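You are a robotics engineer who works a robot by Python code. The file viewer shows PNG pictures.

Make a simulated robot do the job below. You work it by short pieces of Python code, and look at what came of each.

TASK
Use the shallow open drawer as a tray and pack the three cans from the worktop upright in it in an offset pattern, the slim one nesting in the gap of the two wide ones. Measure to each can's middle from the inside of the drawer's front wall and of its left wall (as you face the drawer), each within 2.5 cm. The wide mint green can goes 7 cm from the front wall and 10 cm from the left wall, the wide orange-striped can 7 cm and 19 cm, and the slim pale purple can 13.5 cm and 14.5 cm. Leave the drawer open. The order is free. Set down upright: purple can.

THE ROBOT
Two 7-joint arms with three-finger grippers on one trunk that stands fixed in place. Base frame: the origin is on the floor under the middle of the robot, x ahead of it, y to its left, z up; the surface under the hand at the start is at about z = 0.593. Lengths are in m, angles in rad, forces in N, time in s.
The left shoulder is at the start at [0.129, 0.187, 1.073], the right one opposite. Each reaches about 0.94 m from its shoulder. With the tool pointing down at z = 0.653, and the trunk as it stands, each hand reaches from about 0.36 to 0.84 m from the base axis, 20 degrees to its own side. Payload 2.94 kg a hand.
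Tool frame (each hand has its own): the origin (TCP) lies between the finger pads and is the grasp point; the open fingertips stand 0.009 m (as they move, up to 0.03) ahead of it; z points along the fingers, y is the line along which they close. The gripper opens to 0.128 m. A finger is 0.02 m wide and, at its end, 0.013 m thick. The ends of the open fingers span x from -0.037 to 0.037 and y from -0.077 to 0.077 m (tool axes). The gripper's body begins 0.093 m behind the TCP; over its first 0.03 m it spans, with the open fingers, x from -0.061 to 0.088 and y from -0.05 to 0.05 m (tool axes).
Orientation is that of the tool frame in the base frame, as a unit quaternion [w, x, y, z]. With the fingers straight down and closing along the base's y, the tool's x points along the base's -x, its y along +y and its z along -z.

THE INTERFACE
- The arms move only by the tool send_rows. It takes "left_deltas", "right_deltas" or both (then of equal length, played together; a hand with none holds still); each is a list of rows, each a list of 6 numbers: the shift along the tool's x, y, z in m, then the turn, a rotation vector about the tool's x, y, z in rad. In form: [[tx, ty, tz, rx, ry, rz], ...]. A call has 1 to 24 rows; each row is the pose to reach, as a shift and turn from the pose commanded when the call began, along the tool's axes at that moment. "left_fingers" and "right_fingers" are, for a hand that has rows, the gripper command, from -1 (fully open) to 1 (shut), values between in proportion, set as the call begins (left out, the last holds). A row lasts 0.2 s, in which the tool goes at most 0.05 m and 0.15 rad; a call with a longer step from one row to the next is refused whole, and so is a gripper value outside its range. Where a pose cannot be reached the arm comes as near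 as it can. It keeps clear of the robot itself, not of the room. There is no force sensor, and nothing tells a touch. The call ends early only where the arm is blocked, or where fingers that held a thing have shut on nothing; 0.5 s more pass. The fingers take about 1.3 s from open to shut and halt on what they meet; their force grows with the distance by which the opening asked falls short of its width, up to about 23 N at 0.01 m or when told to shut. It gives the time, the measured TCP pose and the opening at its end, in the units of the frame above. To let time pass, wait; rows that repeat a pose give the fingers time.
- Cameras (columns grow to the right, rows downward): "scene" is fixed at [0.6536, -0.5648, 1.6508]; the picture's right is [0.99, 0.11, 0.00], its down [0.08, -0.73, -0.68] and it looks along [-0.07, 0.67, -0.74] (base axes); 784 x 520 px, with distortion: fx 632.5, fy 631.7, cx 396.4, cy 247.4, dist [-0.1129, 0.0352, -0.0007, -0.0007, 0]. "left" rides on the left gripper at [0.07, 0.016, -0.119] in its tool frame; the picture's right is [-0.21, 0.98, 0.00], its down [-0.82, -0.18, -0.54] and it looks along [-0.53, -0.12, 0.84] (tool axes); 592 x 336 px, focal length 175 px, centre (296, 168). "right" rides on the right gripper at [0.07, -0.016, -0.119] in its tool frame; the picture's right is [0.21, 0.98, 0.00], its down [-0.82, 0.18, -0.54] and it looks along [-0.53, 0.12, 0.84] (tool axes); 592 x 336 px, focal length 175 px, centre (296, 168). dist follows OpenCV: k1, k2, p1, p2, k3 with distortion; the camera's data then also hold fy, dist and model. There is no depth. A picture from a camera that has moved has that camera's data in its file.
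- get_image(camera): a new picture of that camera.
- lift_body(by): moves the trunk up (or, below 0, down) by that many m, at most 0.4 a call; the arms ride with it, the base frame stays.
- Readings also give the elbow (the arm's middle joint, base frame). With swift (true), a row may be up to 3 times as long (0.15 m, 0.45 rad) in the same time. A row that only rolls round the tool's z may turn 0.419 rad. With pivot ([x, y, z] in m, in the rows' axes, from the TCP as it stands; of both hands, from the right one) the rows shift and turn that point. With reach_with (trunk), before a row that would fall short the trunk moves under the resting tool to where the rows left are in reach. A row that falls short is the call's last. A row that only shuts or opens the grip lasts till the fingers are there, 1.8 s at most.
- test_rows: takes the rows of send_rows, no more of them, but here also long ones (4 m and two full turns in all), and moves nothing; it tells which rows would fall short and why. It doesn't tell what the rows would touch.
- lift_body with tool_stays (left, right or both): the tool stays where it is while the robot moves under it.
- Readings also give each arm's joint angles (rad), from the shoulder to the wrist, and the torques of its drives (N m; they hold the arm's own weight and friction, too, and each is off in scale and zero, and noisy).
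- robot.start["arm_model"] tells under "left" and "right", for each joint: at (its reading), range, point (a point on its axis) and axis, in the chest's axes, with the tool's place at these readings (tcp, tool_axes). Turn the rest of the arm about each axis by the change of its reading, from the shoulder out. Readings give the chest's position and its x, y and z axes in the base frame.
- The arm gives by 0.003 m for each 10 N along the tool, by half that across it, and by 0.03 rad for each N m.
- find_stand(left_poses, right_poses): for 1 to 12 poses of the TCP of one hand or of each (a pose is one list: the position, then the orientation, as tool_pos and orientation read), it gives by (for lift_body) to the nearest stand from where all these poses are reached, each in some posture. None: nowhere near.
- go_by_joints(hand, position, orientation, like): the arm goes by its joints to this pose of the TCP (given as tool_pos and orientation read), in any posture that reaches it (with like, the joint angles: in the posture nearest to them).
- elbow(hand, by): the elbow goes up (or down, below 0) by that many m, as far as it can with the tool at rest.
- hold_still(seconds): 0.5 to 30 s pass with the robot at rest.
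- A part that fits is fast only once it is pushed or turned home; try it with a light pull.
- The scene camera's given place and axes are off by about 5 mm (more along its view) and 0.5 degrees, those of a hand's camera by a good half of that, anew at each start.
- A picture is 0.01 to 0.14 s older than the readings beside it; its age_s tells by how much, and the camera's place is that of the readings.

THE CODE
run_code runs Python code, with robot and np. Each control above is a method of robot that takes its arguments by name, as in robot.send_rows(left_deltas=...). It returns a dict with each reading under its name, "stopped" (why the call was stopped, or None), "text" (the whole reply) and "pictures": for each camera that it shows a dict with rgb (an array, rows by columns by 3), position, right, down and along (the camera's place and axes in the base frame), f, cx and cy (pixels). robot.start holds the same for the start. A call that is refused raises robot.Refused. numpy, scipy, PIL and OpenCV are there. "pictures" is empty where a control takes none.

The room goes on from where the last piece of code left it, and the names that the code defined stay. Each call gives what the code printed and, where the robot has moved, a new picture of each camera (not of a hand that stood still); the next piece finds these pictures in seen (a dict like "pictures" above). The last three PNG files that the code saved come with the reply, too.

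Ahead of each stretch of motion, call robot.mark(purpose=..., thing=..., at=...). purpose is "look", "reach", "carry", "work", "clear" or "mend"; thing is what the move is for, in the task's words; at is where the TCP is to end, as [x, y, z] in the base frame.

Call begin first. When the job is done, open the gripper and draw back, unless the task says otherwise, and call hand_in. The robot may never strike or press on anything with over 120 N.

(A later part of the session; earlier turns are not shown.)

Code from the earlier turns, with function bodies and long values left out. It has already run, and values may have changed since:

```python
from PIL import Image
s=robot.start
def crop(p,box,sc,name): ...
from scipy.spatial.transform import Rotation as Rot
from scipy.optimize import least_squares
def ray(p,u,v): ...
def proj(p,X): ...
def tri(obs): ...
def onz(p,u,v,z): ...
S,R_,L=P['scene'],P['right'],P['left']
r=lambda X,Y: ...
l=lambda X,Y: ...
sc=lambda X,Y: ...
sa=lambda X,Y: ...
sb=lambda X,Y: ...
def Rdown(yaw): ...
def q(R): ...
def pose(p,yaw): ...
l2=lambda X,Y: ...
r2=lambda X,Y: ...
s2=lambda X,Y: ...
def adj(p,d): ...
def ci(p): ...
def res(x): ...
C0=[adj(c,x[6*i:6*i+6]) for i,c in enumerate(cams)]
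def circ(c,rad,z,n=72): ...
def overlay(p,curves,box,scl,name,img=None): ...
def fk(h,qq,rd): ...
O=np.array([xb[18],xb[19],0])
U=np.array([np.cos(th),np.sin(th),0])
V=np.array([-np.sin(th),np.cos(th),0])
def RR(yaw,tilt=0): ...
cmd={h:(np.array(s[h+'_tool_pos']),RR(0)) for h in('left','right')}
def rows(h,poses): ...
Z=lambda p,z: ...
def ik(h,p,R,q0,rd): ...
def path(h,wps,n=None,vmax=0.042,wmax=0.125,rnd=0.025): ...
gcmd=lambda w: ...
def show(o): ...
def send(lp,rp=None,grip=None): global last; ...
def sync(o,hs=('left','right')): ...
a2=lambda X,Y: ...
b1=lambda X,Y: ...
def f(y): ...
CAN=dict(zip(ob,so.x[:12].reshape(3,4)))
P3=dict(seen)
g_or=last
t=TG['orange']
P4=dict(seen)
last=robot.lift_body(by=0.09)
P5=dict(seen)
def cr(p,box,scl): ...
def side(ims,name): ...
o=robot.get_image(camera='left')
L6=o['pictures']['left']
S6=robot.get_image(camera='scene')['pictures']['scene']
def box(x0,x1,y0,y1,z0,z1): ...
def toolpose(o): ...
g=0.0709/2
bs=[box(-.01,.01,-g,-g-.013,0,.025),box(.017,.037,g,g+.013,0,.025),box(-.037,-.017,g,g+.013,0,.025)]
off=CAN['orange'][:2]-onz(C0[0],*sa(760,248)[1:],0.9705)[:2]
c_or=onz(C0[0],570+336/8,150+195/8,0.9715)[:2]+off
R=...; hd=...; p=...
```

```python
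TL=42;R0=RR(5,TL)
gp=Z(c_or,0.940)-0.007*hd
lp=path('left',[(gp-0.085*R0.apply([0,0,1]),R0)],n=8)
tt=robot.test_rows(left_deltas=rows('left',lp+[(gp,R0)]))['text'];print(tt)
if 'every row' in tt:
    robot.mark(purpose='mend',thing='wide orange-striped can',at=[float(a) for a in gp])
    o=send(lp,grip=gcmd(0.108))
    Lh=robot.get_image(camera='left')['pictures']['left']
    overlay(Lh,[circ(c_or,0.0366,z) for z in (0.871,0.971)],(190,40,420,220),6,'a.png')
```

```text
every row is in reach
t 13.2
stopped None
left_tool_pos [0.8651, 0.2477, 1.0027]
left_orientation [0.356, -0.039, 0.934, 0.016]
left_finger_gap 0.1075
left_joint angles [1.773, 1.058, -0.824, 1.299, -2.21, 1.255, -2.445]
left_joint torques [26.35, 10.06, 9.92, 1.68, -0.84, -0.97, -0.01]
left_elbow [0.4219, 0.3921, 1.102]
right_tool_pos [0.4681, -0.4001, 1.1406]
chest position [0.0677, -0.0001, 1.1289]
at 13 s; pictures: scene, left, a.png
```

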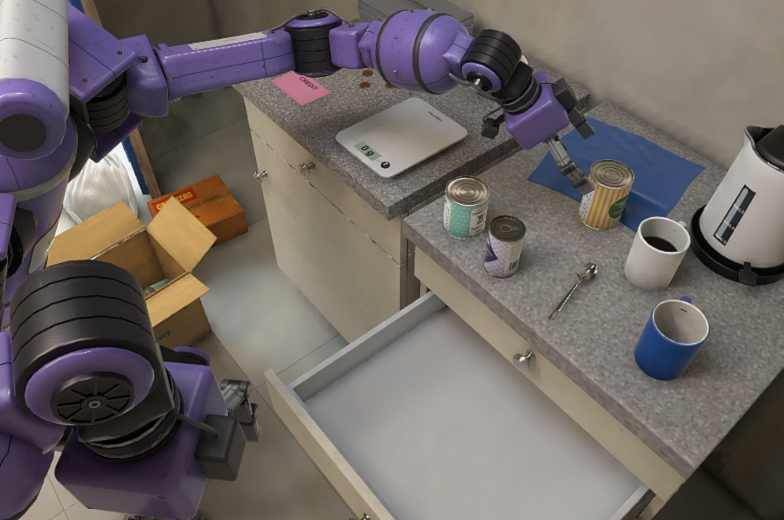

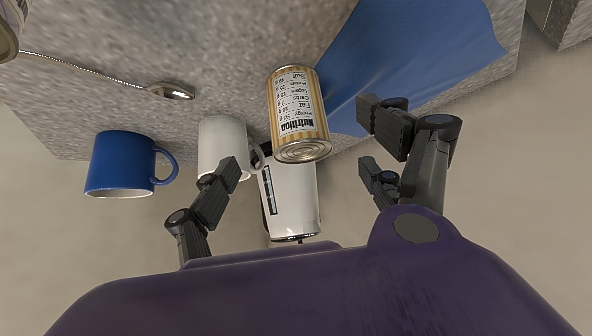

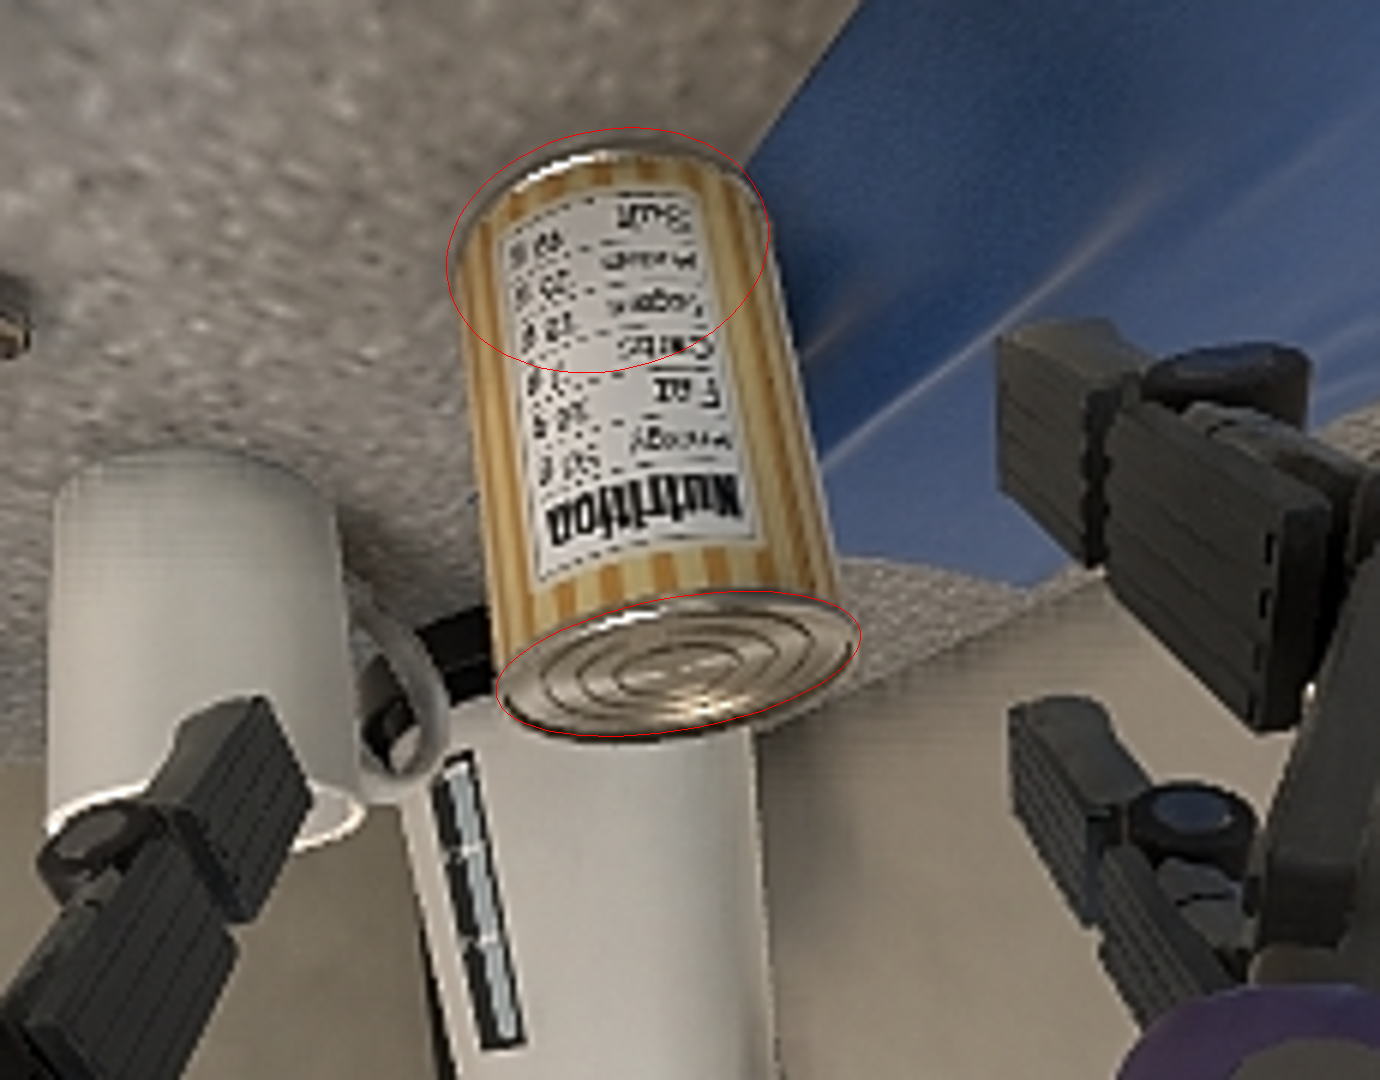

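```python
lp=path('left',[(gp+[0.003,0.001,0],R0)],vmax=0.03)
o=send(lp)
if not o['stopped']:
    o=send([cmd['left']],grip=1.0);g_or=o
    Lh=robot.get_image(camera='left')['pictures']['left']
    overlay(Lh,[circ(c_or,0.0366,z) for z in (0.871,0.971)],(190,60,420,260),5,'a.png')
    Sh=robot.get_image(camera='scene')['pictures']['scene']
    side([cr(S6,(540,120,660,250),6),cr(Sh,(540,120,660,250),6)],'b.png')
```

```text
t 14.6
stopped None
left_tool_pos [0.9246, 0.2546, 0.9401]
left_orientation [0.355, -0.039, 0.934, 0.016]
left_finger_gap 0.1075
left_joint angles [1.796, 0.892, -0.869, 0.934, -2.22, 1.061, -2.601]
left_joint torques [28.59, 11.4, 8.39, 3.37, -0.72, -0.93, 0.0]
left_elbow [0.4469, 0.3402, 1.0824]
right_tool_pos [0.4681, -0.4001, 1.1406]
chest position [0.0677, -0.0001, 1.1289]
t 16.2
stopped None
left_tool_pos [0.9258, 0.2539, 0.9401]
left_orientation [0.356, -0.039, 0.934, 0.019]
left_finger_gap 0.0734
left_joint angles [1.796, 0.892, -0.871, 0.935, -2.224, 1.061, -2.599]
left_joint torques [29.5, 10.59, 8.28, 3.2, -0.57, -1.07, 0.03]
left_elbow [0.4469, 0.3402, 1.0824]
right_tool_pos [0.468, -0.4001, 1.1406]
chest position [0.0677, -0.0001, 1.1289]
at 16 s; pictures: scene, left, a.png, b.png
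```

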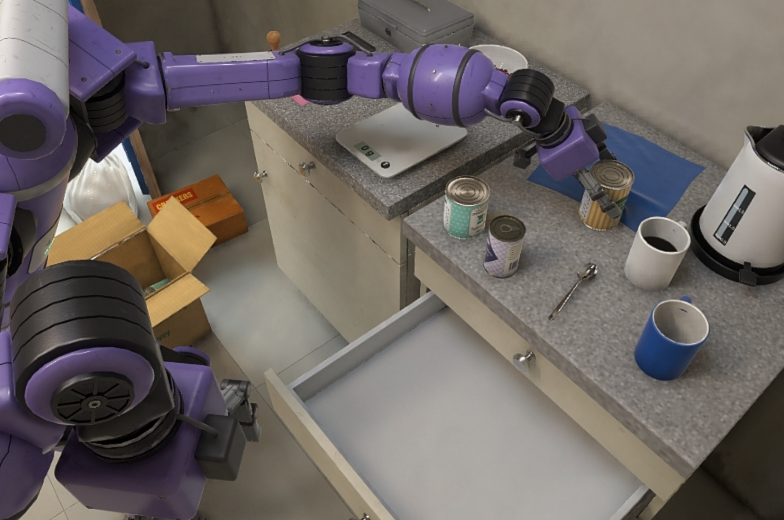

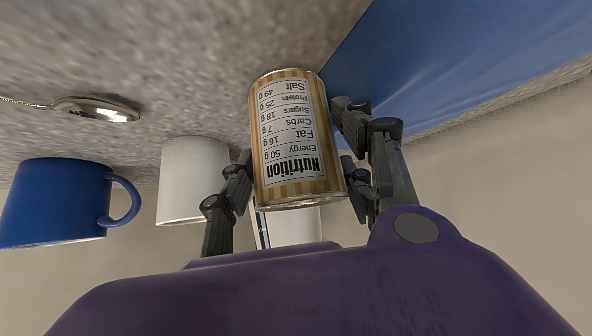

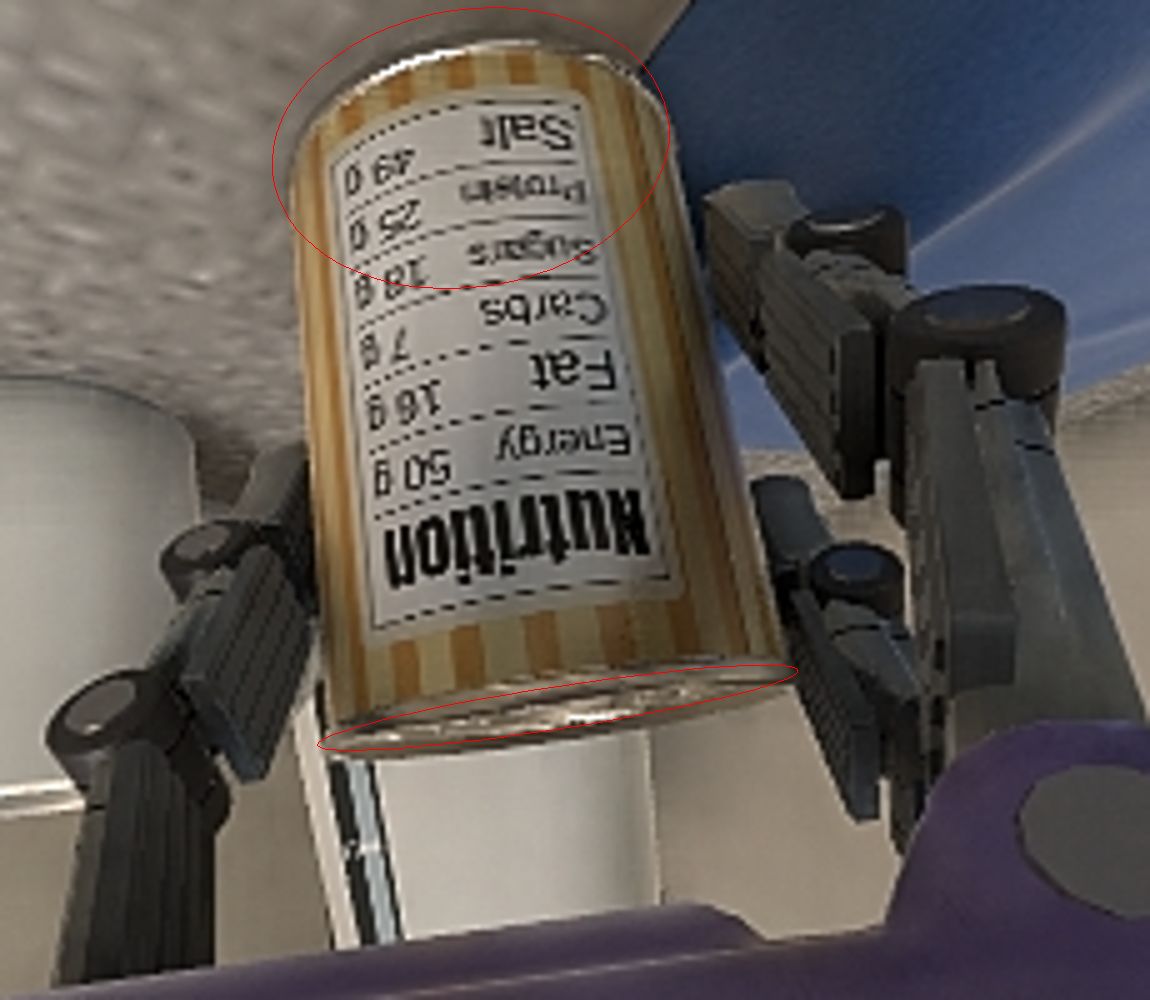

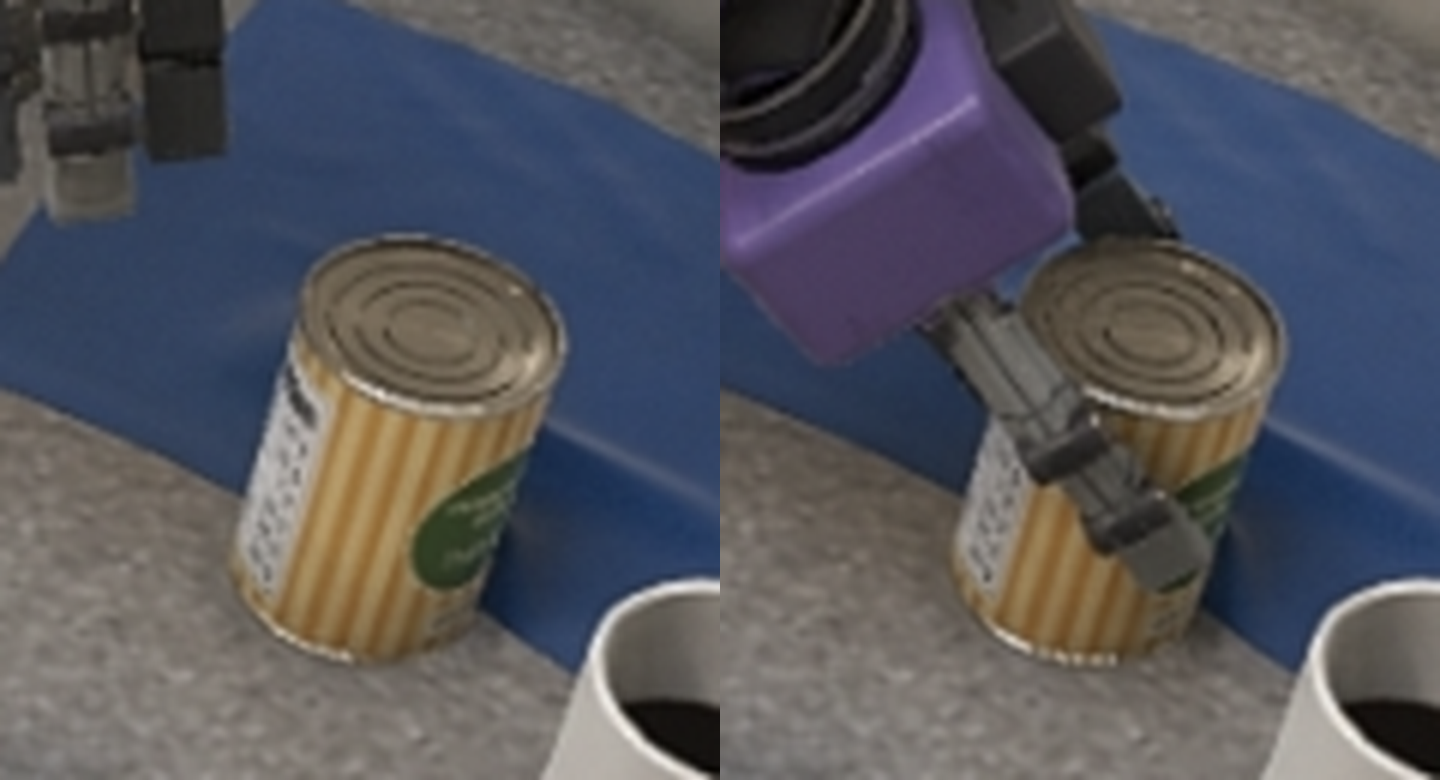

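```python
def fitcan(views,r,h,c0,free=False):
    # views: (cam, side px, bottom rim px, top rim px); pose = bottom centre + lean
    def f(y):
        b=y[:3];a=np.array([y[3],y[4],1.]);a/=np.linalg.norm(a);out=[]
        rr,hh=(y[5],y[6]) if free else (r,h)
        e1=np.cross(a,[0,1,0]);e1/=np.linalg.norm(e1);e2=np.cross(a,e1);tt=np.linspace(0,2*np.pi,181)
        ring=rr*(np.outer(np.cos(tt),e1)+np.outer(np.sin(tt),e2))
        for p,sd,bt,tp in views:
            for u,v in sd:
                o_,d=ray(p,u,v);n=np.cross(d,a);n/=np.linalg.norm(n)
                out.append((abs(n@(o_-b))-rr+0.0005)*p['f']/np.linalg.norm(o_-b))
            for pp,c in((bt,b),(tp,b+a*hh)):
                uv=proj(p,c+ring);A=uv[:-1];B=uv[1:]-A
                for x_ in pp:
                    k=np.clip(((x_-A)*B).sum(1)/(B*B).sum(1),0,1);dv=x_-A-k[:,None]*B;i=np.argmin((dv*dv).sum(1))
                    out.append((B[i,0]*dv[i,1]-B[i,1]*dv[i,0])/np.linalg.norm(B[i]))
        return np.array(out)
    so=least_squares(f,np.r_[c0,0,0,[r,h] if free else []],x_scale=0.01,loss='soft_l1');return so.x,np.abs(so.fun).max()
cvt=lambda pts,x0,y0,k:[np.array([x0+X/k,y0+Y/k]) for X,Y in pts]
vw=(Lh,cvt([(291,200),(305,440),(320,660),(675,150),(746,480),(785,650)],190,60,5),cvt([(330,103),(400,60),(510,39),(600,55),(650,95)],190,60,5),cvt([(400,708),(550,675),(700,658),(420,757),(560,740),(700,710),(325,748),(796,672)],190,60,5))
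for r_,h_ in((0.0366,0.0993),(0.0375,0.0993),(0.0375,0.098),(0.0375,0.101)):print(fitcan([vw],r_,h_,Z(c_or,0.872)))
Lg=Lh
YW=-47;hd2=np.array([np.cos(np.radians(YW)),np.sin(np.radians(YW)),0]);tp_=t-0.007*hd2
lp=path('left',[((0.922,0.252,1.0),R0),((0.865,0.11,1.005),RR(-12,TL)),((0.73,-0.07,1.0),RR(-36,TL)),(Z(tp_,0.92),RR(YW,TL)),(Z(tp_,0.79),RR(YW,TL))],vmax=0.036,rnd=0.018)
print(len(lp),robot.test_rows(left_deltas=rows('left',lp))['text'])
```

```text
(array([ 0.9368,  0.2557,  0.8721, -0.0487, -0.0086]), np.float64(0.7559189543284734))
(array([ 0.9382,  0.2557,  0.8718, -0.0429, -0.011 ]), np.float64(0.9759960921480025))
(array([ 0.9371,  0.2557,  0.8731, -0.0403, -0.0124]), np.float64(1.101352784094475))
(array([ 0.9397,  0.2556,  0.8701, -0.0468, -0.0092]), np.float64(0.7621028211927643))
24 every row is in reach
at 16 s; pictures: scene
```

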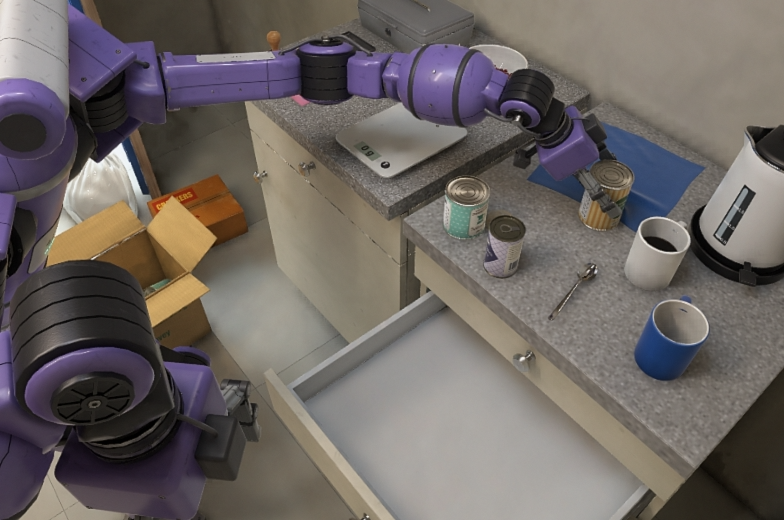

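```python
tp_=t-0.008*hd2
lp=path('left',[((0.922,0.252,1.0),R0),((0.865,0.11,1.005),RR(-12,41)),((0.73,-0.07,1.0),RR(-36,40)),(Z(tp_,0.92),RR(YW,39.5)),(Z(tp_,0.80),RR(YW,39.5))],n=24,rnd=0.018)
robot.mark(purpose='carry',thing='wide orange-striped can',at=[float(tp_[0]),float(tp_[1]),0.662])
o=send(lp)
e=np.array(o['left_elbow']);print('elbow u,v',(e-O)@U,(e-O)@V)
```

```text
t 21.5
stopped None
left_tool_pos [0.5934, -0.0984, 0.8]
left_orientation [0.309, 0.374, 0.864, -0.135]
left_finger_gap 0.0734
left_joint angles [1.468, 0.789, -1.049, 1.962, -2.417, 1.101, -2.477]
left_joint torques [23.99, 5.53, 12.6, 5.55, -0.95, -1.37, -0.05]
left_elbow [0.4094, 0.3399, 0.9643]
right_tool_pos [0.4683, -0.4001, 1.1406]
chest position [0.0675, 0.0004, 1.1301]
elbow u,v -0.25567769442601274 0.2514183526530624
at 21 s; pictures: scene, left
```

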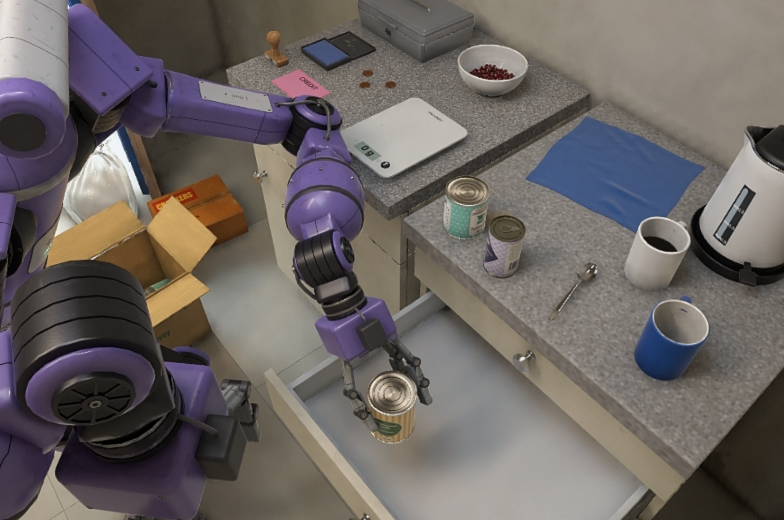

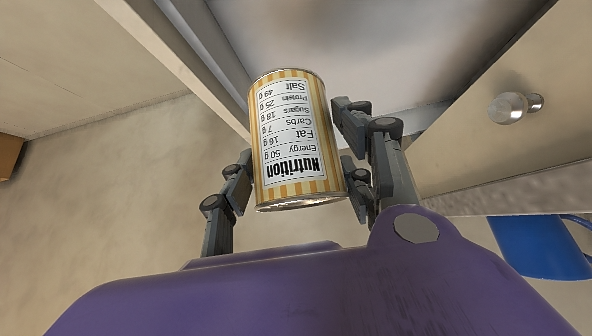

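```python
P7=dict(seen)
def D(u,v,z):return O+u*U+v*V+[0,0,z]
def uv(p):return np.array([(p-O)@U,(p-O)@V,p[2]])
print('counter edge',uv(onz(C0[0],388,207,0.868)),uv(onz(C0[0],226,69,0.868)))
def clear(qq,rd):
    _,_,ps=fk('left',qq,rd);sh,el,wr=ps[1],ps[3],ps[5]
    ax=np.cross(el-sh,wr-el);ax/=np.linalg.norm(ax);e1=(el-sh)/np.linalg.norm(el-sh);e2=np.cross(ax,e1)
    dist=lambda p:np.hypot(max(0.288-uv(p)[1],0),max(p[2]-0.872,0))
    a=min(dist(el+k*ax+0.045*(np.cos(w)*e1+np.sin(w)*e2)) for k in(-.05,0,.05) for w in np.linspace(0,6.28,24))
    b=min(dist(el+f*(wr-el))-r_ for f,r_ in((0.2,.055),(0.4,.06),(0.6,.072),(0.75,.06),(1,.06)))
    return round(a,3),round(b,3),uv(el)
qq=np.array(last['left_joint angles'])
for z in (0.80,0.76,0.72,0.69,0.66):
    qq,e=ik('left',Z(tp_,z),RR(YW,39.5),qq,last);print(z,qq.round(2),clear(qq,last))
DL=[np.array([D(u,v,z) for u in np.linspace(0.12,0.51,20)]) for v,z in((0,0.5956),(0,0.665),(-0.0132,0.693),(-0.0296,0.693))]
p0,R0_=toolpose(g_or);p1,R1=toolpose(last)
ring=[circ((0.9368,0.2557),0.0366,0.8721),circ((0.932,0.2548),0.0366,0.9713)]
for c,x0 in zip(ring,(0.9368,0.932)):c[:,2]+=0.0487*(c[:,0]-x0)
held=[p1+R1.apply(R0_.inv().apply(c-p0)) for c in ring];print(uv(held[0][:-1].mean(0)),uv(held[1][:-1].mean(0)))
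overlay(P7['left'],DL+held,(60,0,480,240),3,'a.png')
overlay(C0[0],DL+held,(280,330,480,500),6,'b.png',img=P7['scene']['rgb'])
cr(P7['scene'],(230,70,420,260),6).save('c.png')
```

```text
counter edge [-0.0864  0.2892  0.868 ] [-0.6888  0.293   0.868 ]
0.8 [ 1.47  0.79 -1.05  1.96 -2.42  1.1  -2.48] (np.float64(0.034), np.float64(0.066), array([-0.2573,  0.2495,  0.9643]))
0.76 [ 1.42  0.77 -1.08  1.91 -2.48  1.04 -2.49] (np.float64(0.03), np.float64(0.053), array([-0.263 ,  0.2408,  0.945 ]))
0.72 [ 1.37  0.74 -1.11  1.84 -2.54  0.97 -2.5 ] (np.float64(0.037), np.float64(0.046), array([-0.2674,  0.2308,  0.9266]))
0.69 [ 1.33  0.71 -1.13  1.78 -2.58  0.91 -2.51] (np.float64(0.033), np.float64(0.046), array([-0.2699,  0.2224,  0.9135]))
0.66 [ 1.3   0.69 -1.15  1.72 -2.61  0.86 -2.52] (np.float64(0.037), np.float64(0.049), array([-0.2713,  0.2133,  0.9009]))
[0.1916 0.0689 0.7316] [0.1908 0.0694 0.8309]
at 21 s; pictures: a.png, b.png, c.png
```

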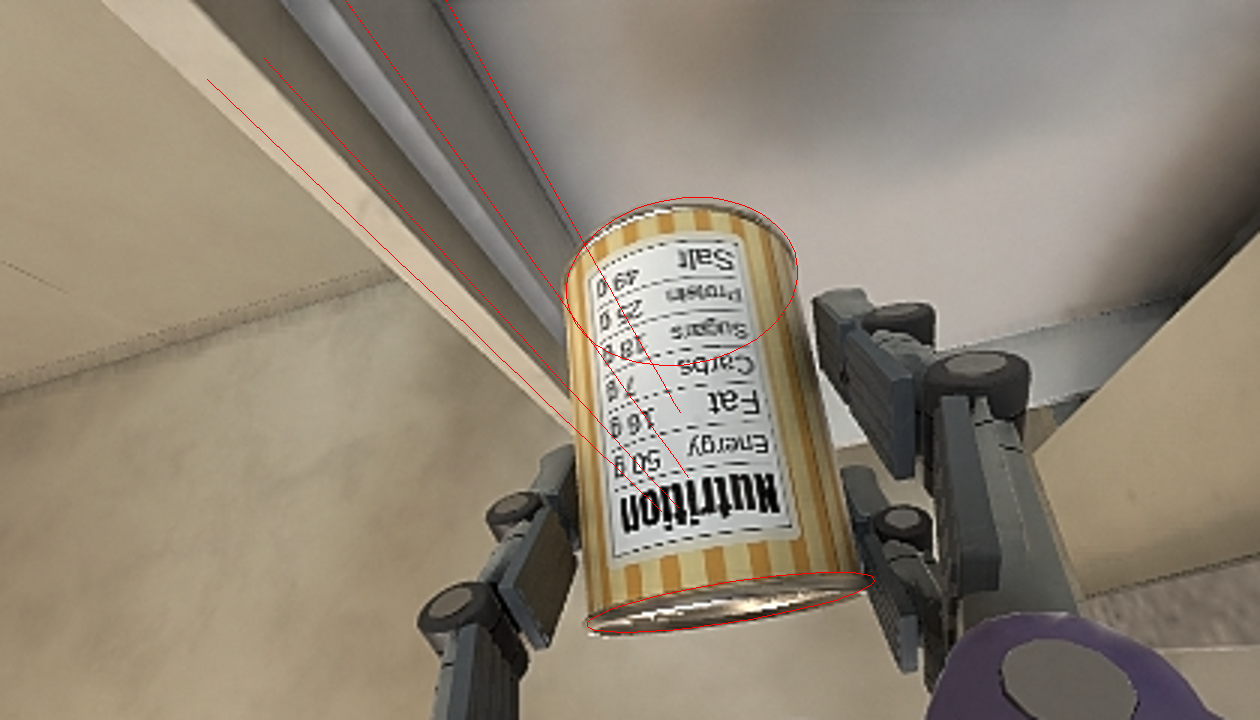

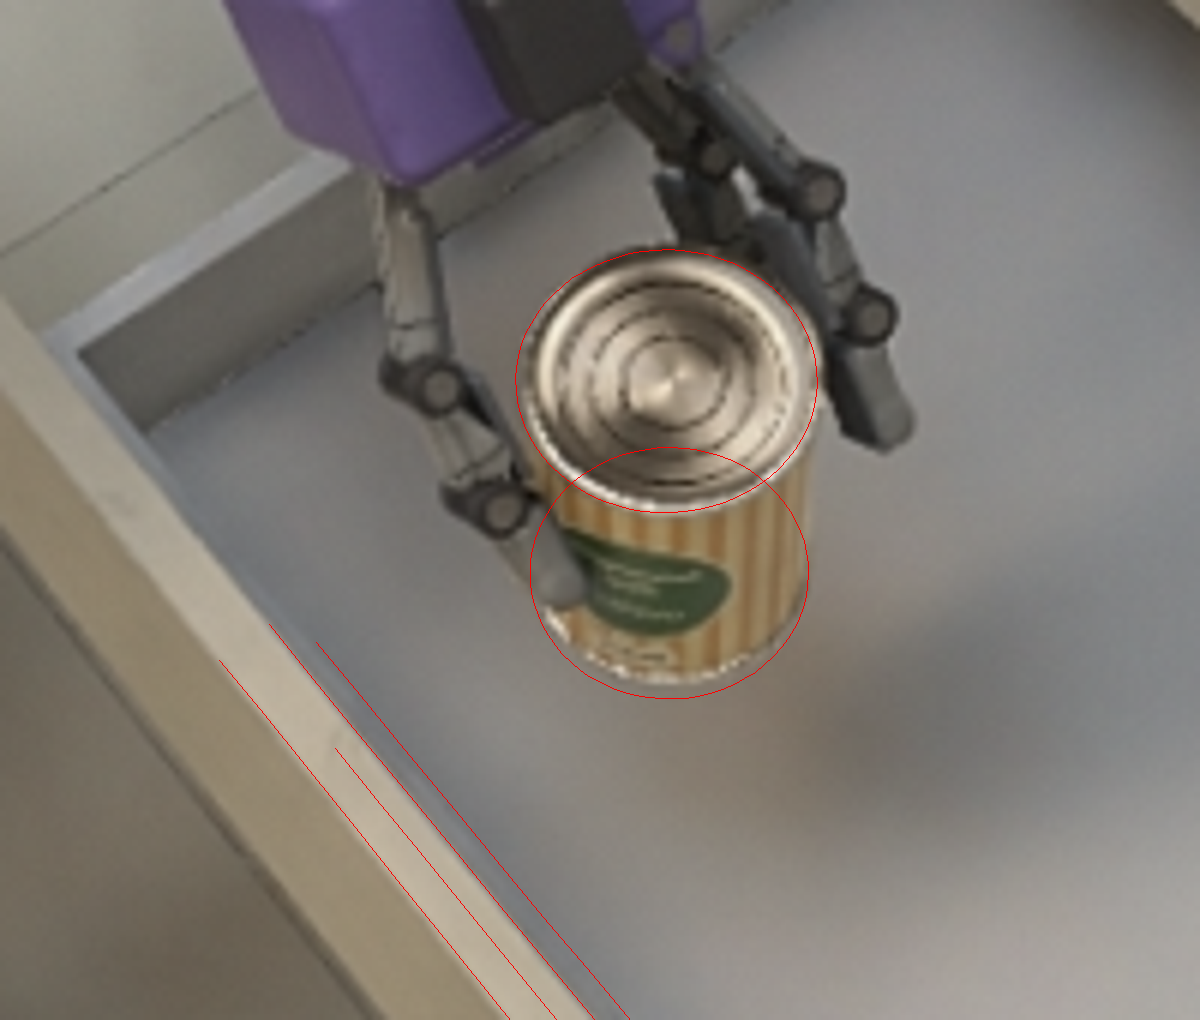

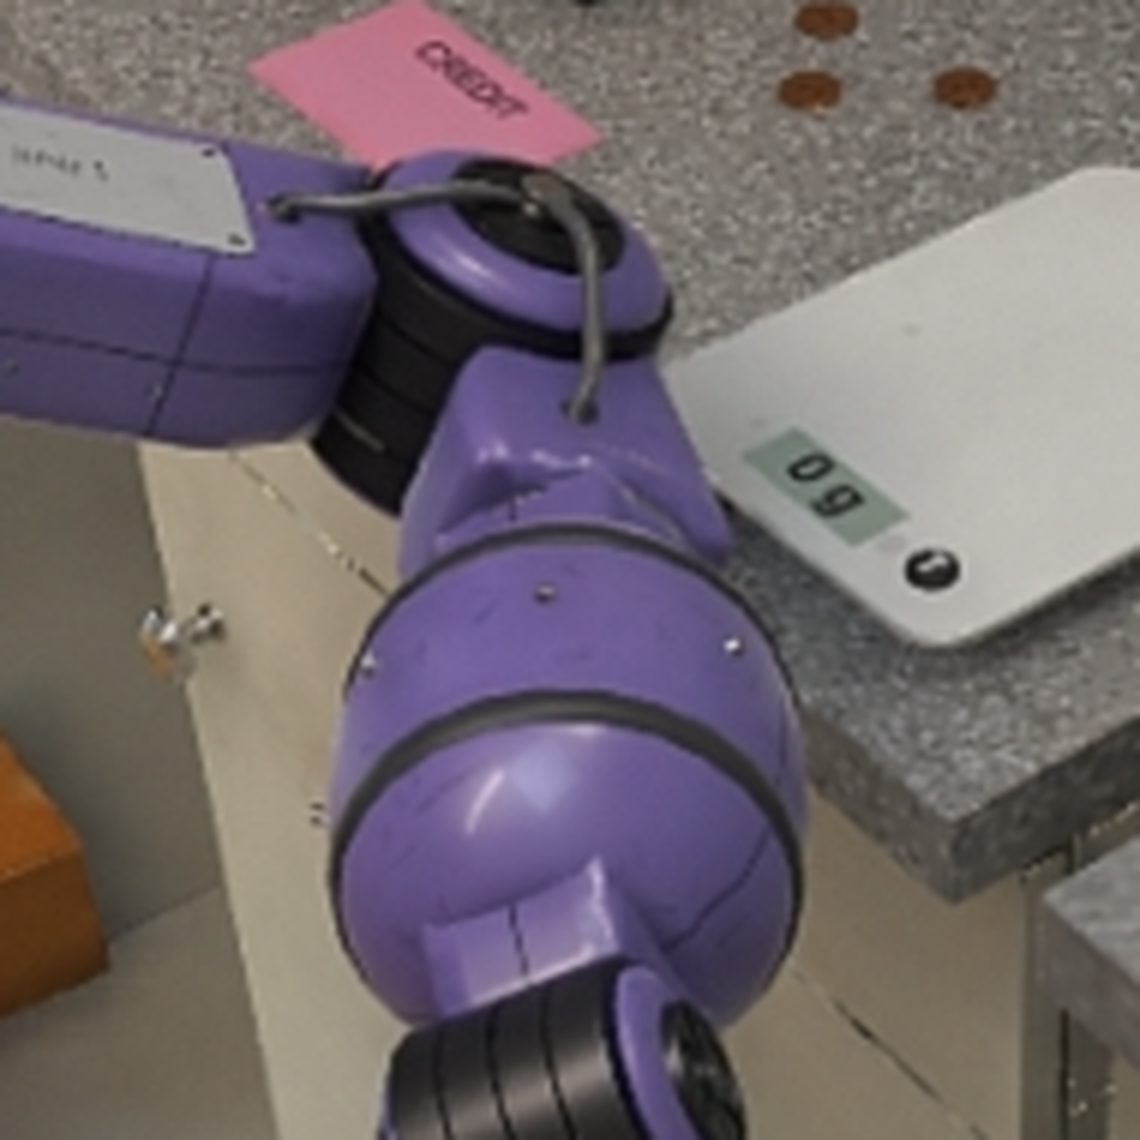

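```python
tp_=t-0.008*hd2+0.002*V
lp=path('left',[(Z(tp_,0.664),RR(YW,38.5))],vmax=0.03)+[(Z(tp_,0.6605),RR(YW,38.5))]
o=send(lp);print(clear(np.array(o['left_joint angles']),o))
side([cr(P7['left'],(190,50,420,240),4),cr(robot.get_image(camera='left')['pictures']['left'],(190,50,420,240),4)],'a.png')
```

```text
t 23.6
stopped None
left_tool_pos [0.5922, -0.0953, 0.6627]
left_orientation [0.302, 0.376, 0.866, -0.133]
left_finger_gap 0.0734
left_joint angles [1.311, 0.689, -1.145, 1.724, -2.588, 0.874, -2.532]
left_joint torques [21.16, 5.15, 9.52, 5.6, -0.64, -0.93, -0.13]
left_elbow [0.3723, 0.3233, 0.9044]
right_tool_pos [0.468, -0.4, 1.1407]
chest position [0.0672, 0.0005, 1.1301]
(np.float64(0.036), np.float64(0.048), array([-0.2701,  0.2145,  0.9033]))
at 24 s; pictures: scene, left, a.png
```

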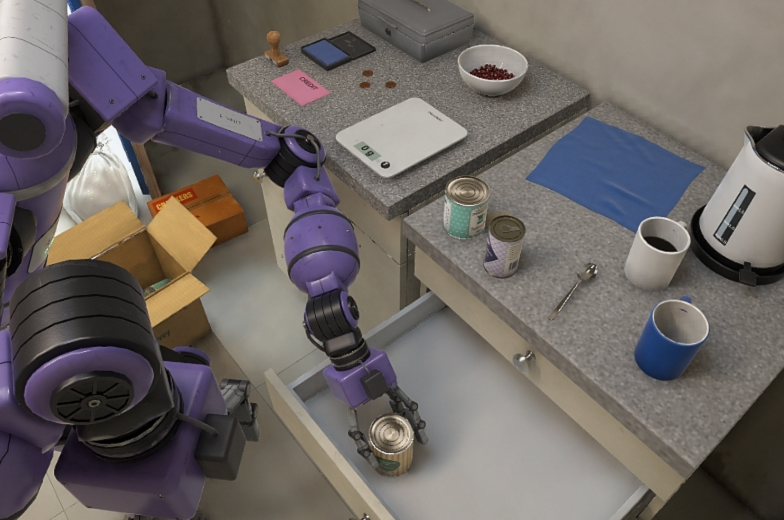

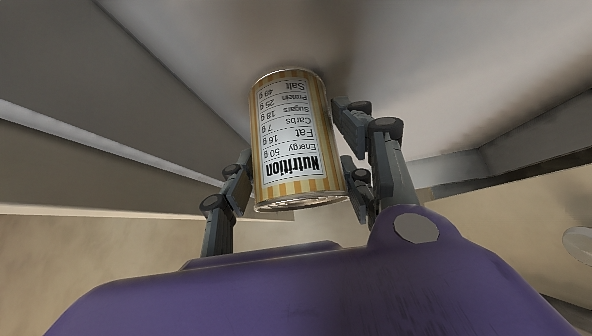

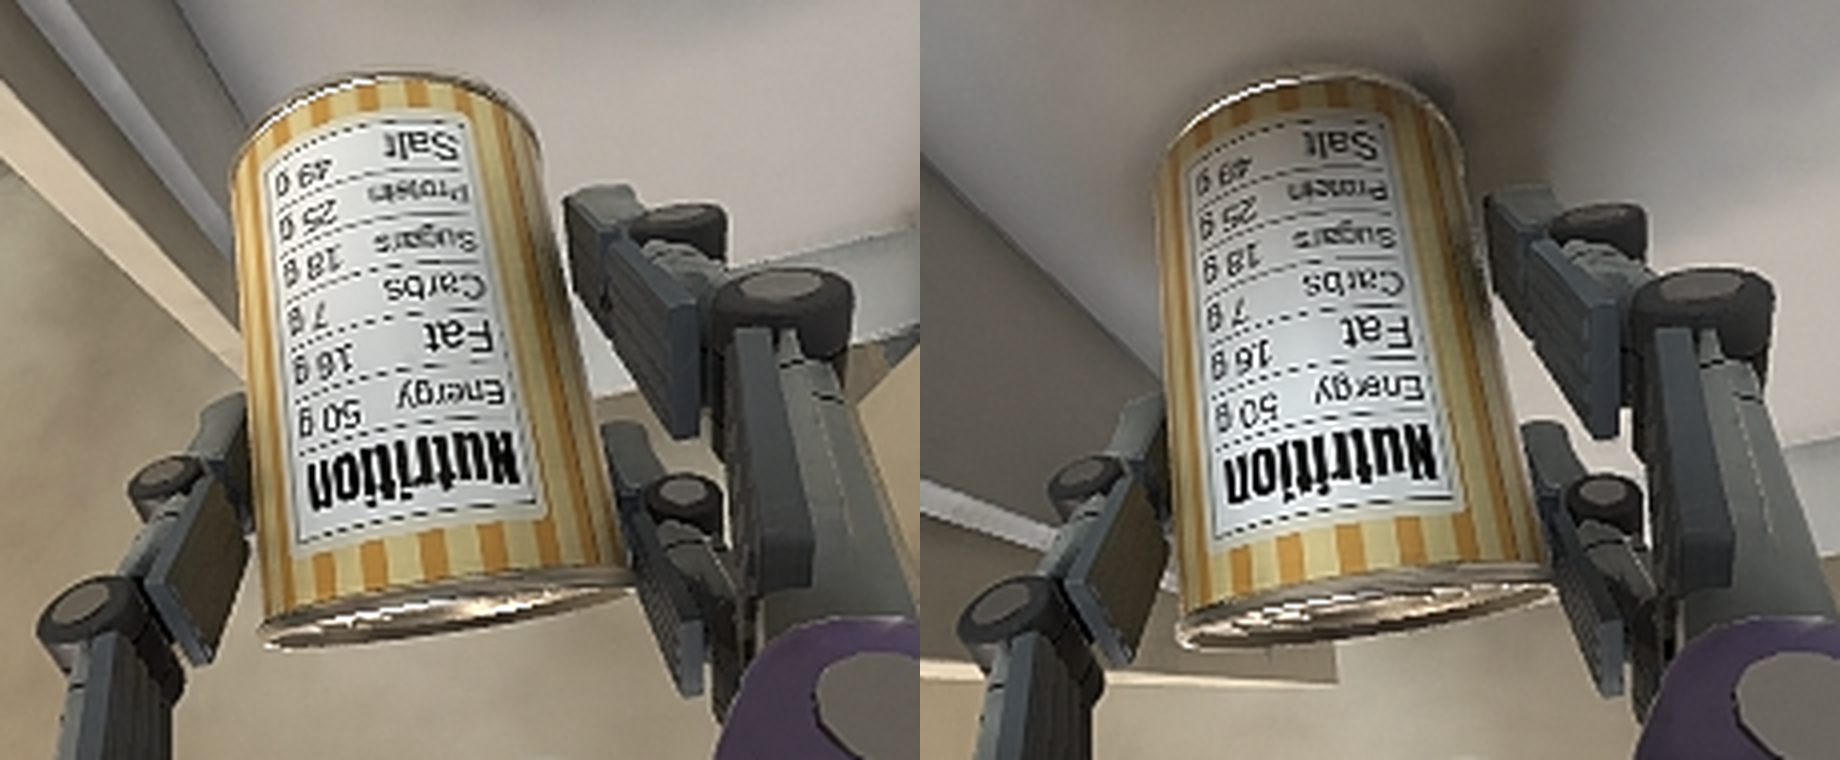

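```python
def lever(qq,rd):
    qq=np.array(qq);p=fk('left',qq,rd)[0]
    return np.array([(fk('left',qq+1e-5*np.eye(7)[i],rd)[0][2]-p[2])/1e-5 for i in range(7)])
for nm,qq,tq,rd in [('empty',s['left_joint angles'],s['left_joint torques'],s),
 ('empty',[2.176,1.004,-1.201,0.956,-1.663,1.581,-2.649],[0,0,0,.35,-0.29,-0.38],s),
 ('empty',[1.773,1.058,-0.824,1.299,-2.21,1.255,-2.445],[0,0,0,1.68,-0.84,-0.97],last),
 ('empty',[1.796,0.892,-0.869,0.934,-2.22,1.061,-2.601],[0,0,0,3.37,-0.72,-0.93],last),
 ('held',[1.468,0.789,-1.049,1.962,-2.417,1.101,-2.477],[0,0,0,5.55,-0.95,-1.37],last),
 ('now',last['left_joint angles'],last['left_joint torques'],last)]:
    lv=lever(qq,rd);print(nm,lv[3:6],tq[3:6],np.array(tq[4:6])/lv[4:6])
print(cmd['left'][0])
Ln=robot.get_image(camera='left')['pictures']['left']
DL2=[np.array([D(u,v,z) for u in np.linspace(0.08,0.5,20)]) for v,z in((0,0.5956),(0,0.665),(-0.0132,0.693))]
overlay(Ln,DL2,(0,0,592,240),3,'a.png')
```

```text
empty [-0.1696 -0.      0.0002] [-4.65, -0.03, 0.05] [1420.5565  243.6018]
empty [ 0.0076 -0.0233 -0.0432] [0.35, -0.29, -0.38] [12.4579  8.8048]
empty [ 0.1124 -0.0973 -0.1213] [1.68, -0.84, -0.97] [8.636  7.9994]
empty [ 0.1503 -0.0717 -0.1356] [3.37, -0.72, -0.93] [10.0406  6.8577]
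held [ 0.2078 -0.0828 -0.1193] [5.55, -0.95, -1.37] [11.4735 11.4838]
now [ 0.2753 -0.0645 -0.1223] [5.6, -0.64, -0.93] [9.9223 7.6029]
[ 0.5955 -0.0958  0.6605]
at 24 s; pictures: a.png
```

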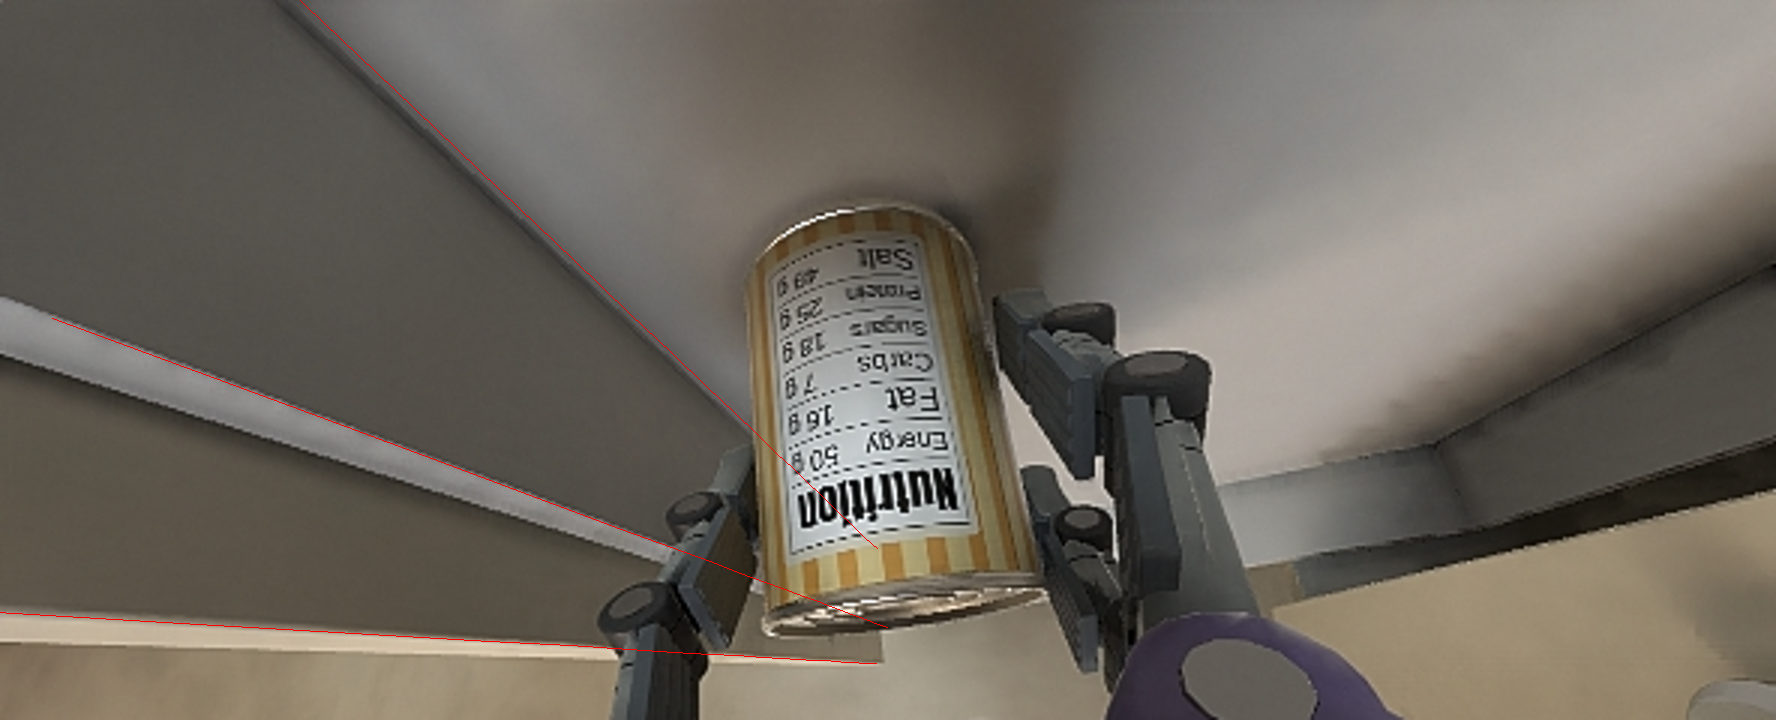

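```python
robot.mark(purpose='clear',thing='wide orange-striped can',at=[float(tp_[0]),float(tp_[1]),0.78])
o=send([cmd['left']],grip=gcmd(0.088))
lp=path('left',[(Z(tp_-0.01*hd2,0.78),RR(YW,38.5))],vmax=0.036)
o=send(lp)
cp=CAN['purple'];RP=RR(103)
pp_=Z(cp,0.934)-0.0028*RP.apply([0,1,0])
lp=path('left',[((0.61,-0.06,0.95),RR(20,15)),((0.68,0.03,1.025),RR(70,3)),(Z(pp_,1.01),RP)],wmax=0.14,rnd=0.04)
print(len(lp),robot.test_rows(left_deltas=rows('left',lp))['text'])
qq=np.array(last['left_joint angles'])
for p,R in lp:
    qq,e=ik('left',np.array(p),R,qq,last);print(uv(p),qq.round(2),clear(qq,last)[:2])
```

```text
t 24.6
stopped None
left_tool_pos [0.5941, -0.0964, 0.6613]
left_orientation [0.3, 0.378, 0.866, -0.131]
left_finger_gap 0.0882
left_joint angles [1.316, 0.688, -1.148, 1.717, -2.581, 0.878, -2.536]
left_joint torques [20.84, 4.41, 9.49, 6.12, -0.57, -0.82, 0.03]
left_elbow [0.3748, 0.3252, 0.9017]
right_tool_pos [0.468, -0.4001, 1.1406]
chest position [0.0672, 0.0004, 1.1301]
t 26.5
stopped None
left_tool_pos [0.5883, -0.0896, 0.7814]
left_orientation [0.3, 0.378, 0.866, -0.131]
left_finger_gap 0.0882
left_joint angles [1.438, 0.798, -1.056, 1.963, -2.424, 1.094, -2.492]
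left_joint torques [20.63, 5.73, 10.37, 4.43, -0.55, -0.94, -0.06]
left_elbow [0.3994, 0.3444, 0.9585]
right_tool_pos [0.468, -0.4001, 1.1407]
chest position [0.0675, -0.0001, 1.1304]
23 left hand would fall short: row 9, 10, 11, 12, 13, 14, 15, 16, 17, 18, 19, 20, 21, 22, 23 (row 9: the arm would meet the robot's body; short by 0.017 m and 0.122 rad; the last pose is in reach with the trunk moved by 0.15 m; with reach_with the robot looks for a place from which the rows are in reach)
[0.1729 0.0735 0.7837] [ 1.44  0.79 -1.05  1.96 -2.43  1.11 -2.47] (np.float64(0.029), np.float64(0.06))
[0.1726 0.0758 0.7949] [ 1.46  0.78 -1.03  1.98 -2.43  1.19 -2.39] (np.float64(0.032), np.float64(0.065))
[0.172  0.0797 0.8135] [ 1.49  0.75 -1.    1.98 -2.41  1.31 -2.27] (np.float64(0.038), np.float64(0.075))
[0.1715 0.0835 0.8321] [ 1.53  0.72 -0.98  1.98 -2.39  1.44 -2.16] (np.float64(0.046), np.float64(0.086))
[0.171  0.0874 0.8507] [ 1.57  0.69 -0.95  1.96 -2.35  1.56 -2.04] (np.float64(0.055), np.float64(0.098))
[0.1704 0.0912 0.8693] [ 1.62  0.66 -0.92  1.92 -2.31  1.67 -1.94] (np.float64(0.066), np.float64(0.111))
[0.1699 0.0951 0.8879] [ 1.66  0.62 -0.89  1.88 -2.27  1.77 -1.83] (np.float64(0.078), np.float64(0.125))
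[0.1694 0.099  0.9064] [ 1.7   0.59 -0.86  1.83 -2.23  1.87 -1.74] (np.float64(0.091), np.float64(0.138))
[0.1688 0.1033 0.9248] [ 1.74  0.56 -0.83  1.76 -2.19  1.95 -1.65] (np.float64(0.104), np.float64(0.152))
[0.1679 0.1099 0.9418] [ 1.79  0.54 -0.81  1.7  -2.14  2.01 -1.55] (np.float64(0.117), np.float64(0.166))
[0.1665 0.1212 0.9563] [ 1.85  0.57 -0.84  1.65 -2.05  2.01 -1.44] (np.float64(0.135), np.float64(0.182))
[0.1647 0.1365 0.9686] [ 1.88  0.6  -0.84  1.59 -1.99  2.01 -1.35] (np.float64(0.148), np.float64(0.192))
[0.1627 0.1533 0.98  ] [ 1.91  0.63 -0.84  1.54 -1.94  2.01 -1.27] (np.float64(0.159), np.float64(0.201))
[0.1607 0.1703 0.9913] [ 1.94  0.65 -0.84  1.48 -1.9   2.01 -1.19] (np.float64(0.169), np.float64(0.21))
[0.1587 0.1874 1.0024] [ 1.96  0.67 -0.84  1.42 -1.86  2.01 -1.11] (np.float64(0.18), np.float64(0.219))
[0.1566 0.2053 1.0126] [ 1.99  0.69 -0.84  1.35 -1.82  2.01 -1.04] (np.float64(0.189), np.float64(0.228))
[0.1545 0.2259 1.0192] [ 2.    0.71 -0.83  1.28 -1.81  2.01 -0.97] (np.float64(0.195), np.float64(0.232))
[0.1522 0.2509 1.0203] [ 2.    0.72 -0.82  1.22 -1.82  2.   -0.92] (np.float64(0.197), np.float64(0.233))
[0.1498 0.2786 1.0179] [ 2.    0.73 -0.82  1.14 -1.84  1.98 -0.87] (np.float64(0.198), np.float64(0.233))
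[0.1475 0.307  1.0145] [ 2.01  0.74 -0.81  1.05 -1.86  1.96 -0.83] (np.float64(0.201), np.float64(0.233))
[0.1458 0.3274 1.012 ] [ 2.01  0.74 -0.81  0.98 -1.87  1.94 -0.8 ] (np.float64(0.203), np.float64(0.234))
[0.1448 0.3396 1.0105] [ 2.02  0.74 -0.81  0.93 -1.88  1.93 -0.79] (np.float64(0.205), np.float64(0.236))
[0.1444 0.3437 1.01  ] [ 2.02  0.74 -0.81  0.92 -1.89  1.92 -0.78] (np.float64(0.206), np.float64(0.236))
at 26 s; pictures: scene, left
```

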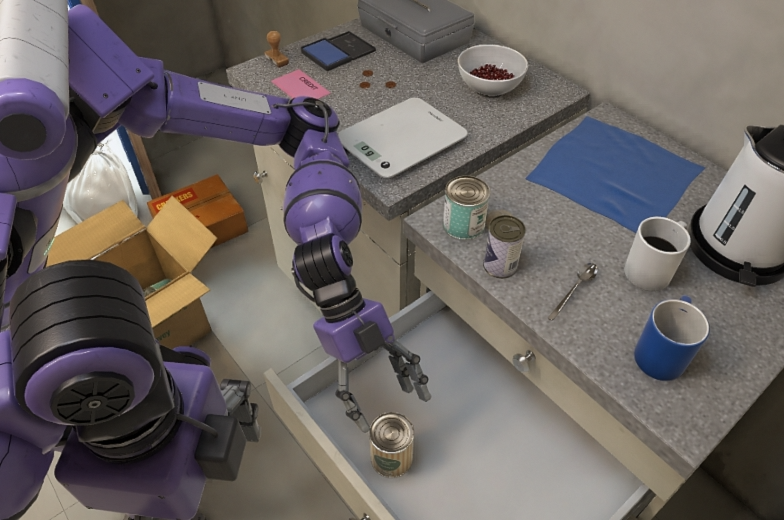

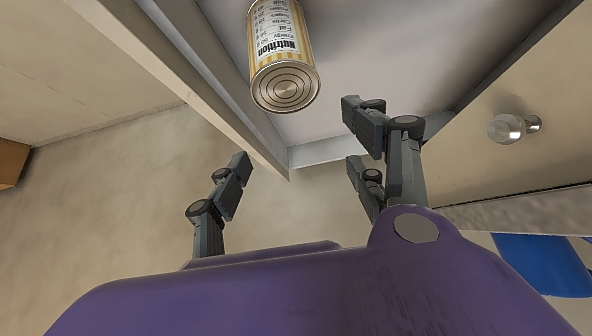

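```python
P8=dict(seen)
def swivel(qq,dz,rd):
    qq=np.array(qq);p,Rm,ps=fk('left',qq,rd)
    def f(x_):
        a,b,c=fk('left',x_,rd);return np.r_[(a-p)*10,Rot.from_matrix(b@Rm.T).as_rotvec()*3,(c[3,2]-ps[3,2]-dz)*5]
    return least_squares(f,qq).x
for dz in (0,0.02,0.04,0.06,0.08,0.1,0.12):
    qs=swivel(last['left_joint angles'],dz,last);qq=qs;m=[]
    for p,R in lp:
        qq,e=ik('left',np.array(p),R,qq,last);m.append(qq[5])
    print(dz,qs.round(2),clear(qs,last)[:2],round(max(m),2),qq.round(2))
overlay(P8['left'],[circ(D(0.191,0.071,0),0.037,z) for z in (0.595,0.6943)],(220,0,360,130),7,'a.png')
```

```text
0 [ 1.44  0.8  -1.06  1.96 -2.42  1.09 -2.49] (np.float64(0.029), np.float64(0.06)) 2.01 [ 2.02  0.74 -0.81  0.92 -1.89  1.92 -0.78]
0.02 [ 1.5   0.83 -1.14  1.96 -2.41  1.05 -2.43] (np.float64(0.043), np.float64(0.068)) 2.01 [ 2.02  0.74 -0.81  0.92 -1.89  1.92 -0.78]
0.04 [ 1.57  0.85 -1.22  1.97 -2.41  1.   -2.37] (np.float64(0.062), np.float64(0.08)) 2.01 [ 2.02  0.74 -0.81  0.92 -1.89  1.92 -0.78]
0.06 [ 1.63  0.87 -1.3   1.97 -2.41  0.96 -2.31] (np.float64(0.082), np.float64(0.092)) 1.97 [ 2.04  0.76 -0.87  0.92 -1.83  1.9  -0.78]
0.08 [ 1.7   0.89 -1.39  1.97 -2.41  0.91 -2.25] (np.float64(0.103), np.float64(0.106)) 1.9 [ 2.08  0.79 -1.    0.92 -1.73  1.85 -0.76]
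0.1 [ 1.77  0.89 -1.48  1.97 -2.41  0.87 -2.19] (np.float64(0.123), np.float64(0.114)) 1.84 [ 2.13  0.81 -1.12  0.92 -1.63  1.79 -0.76]
0.12 [ 1.84  0.9  -1.56  1.97 -2.42  0.82 -2.12] (np.float64(0.142), np.float64(0.12)) 1.77 [ 2.18  0.83 -1.25  0.92 -1.53  1.74 -0.76]
at 26 s; pictures: a.png
```

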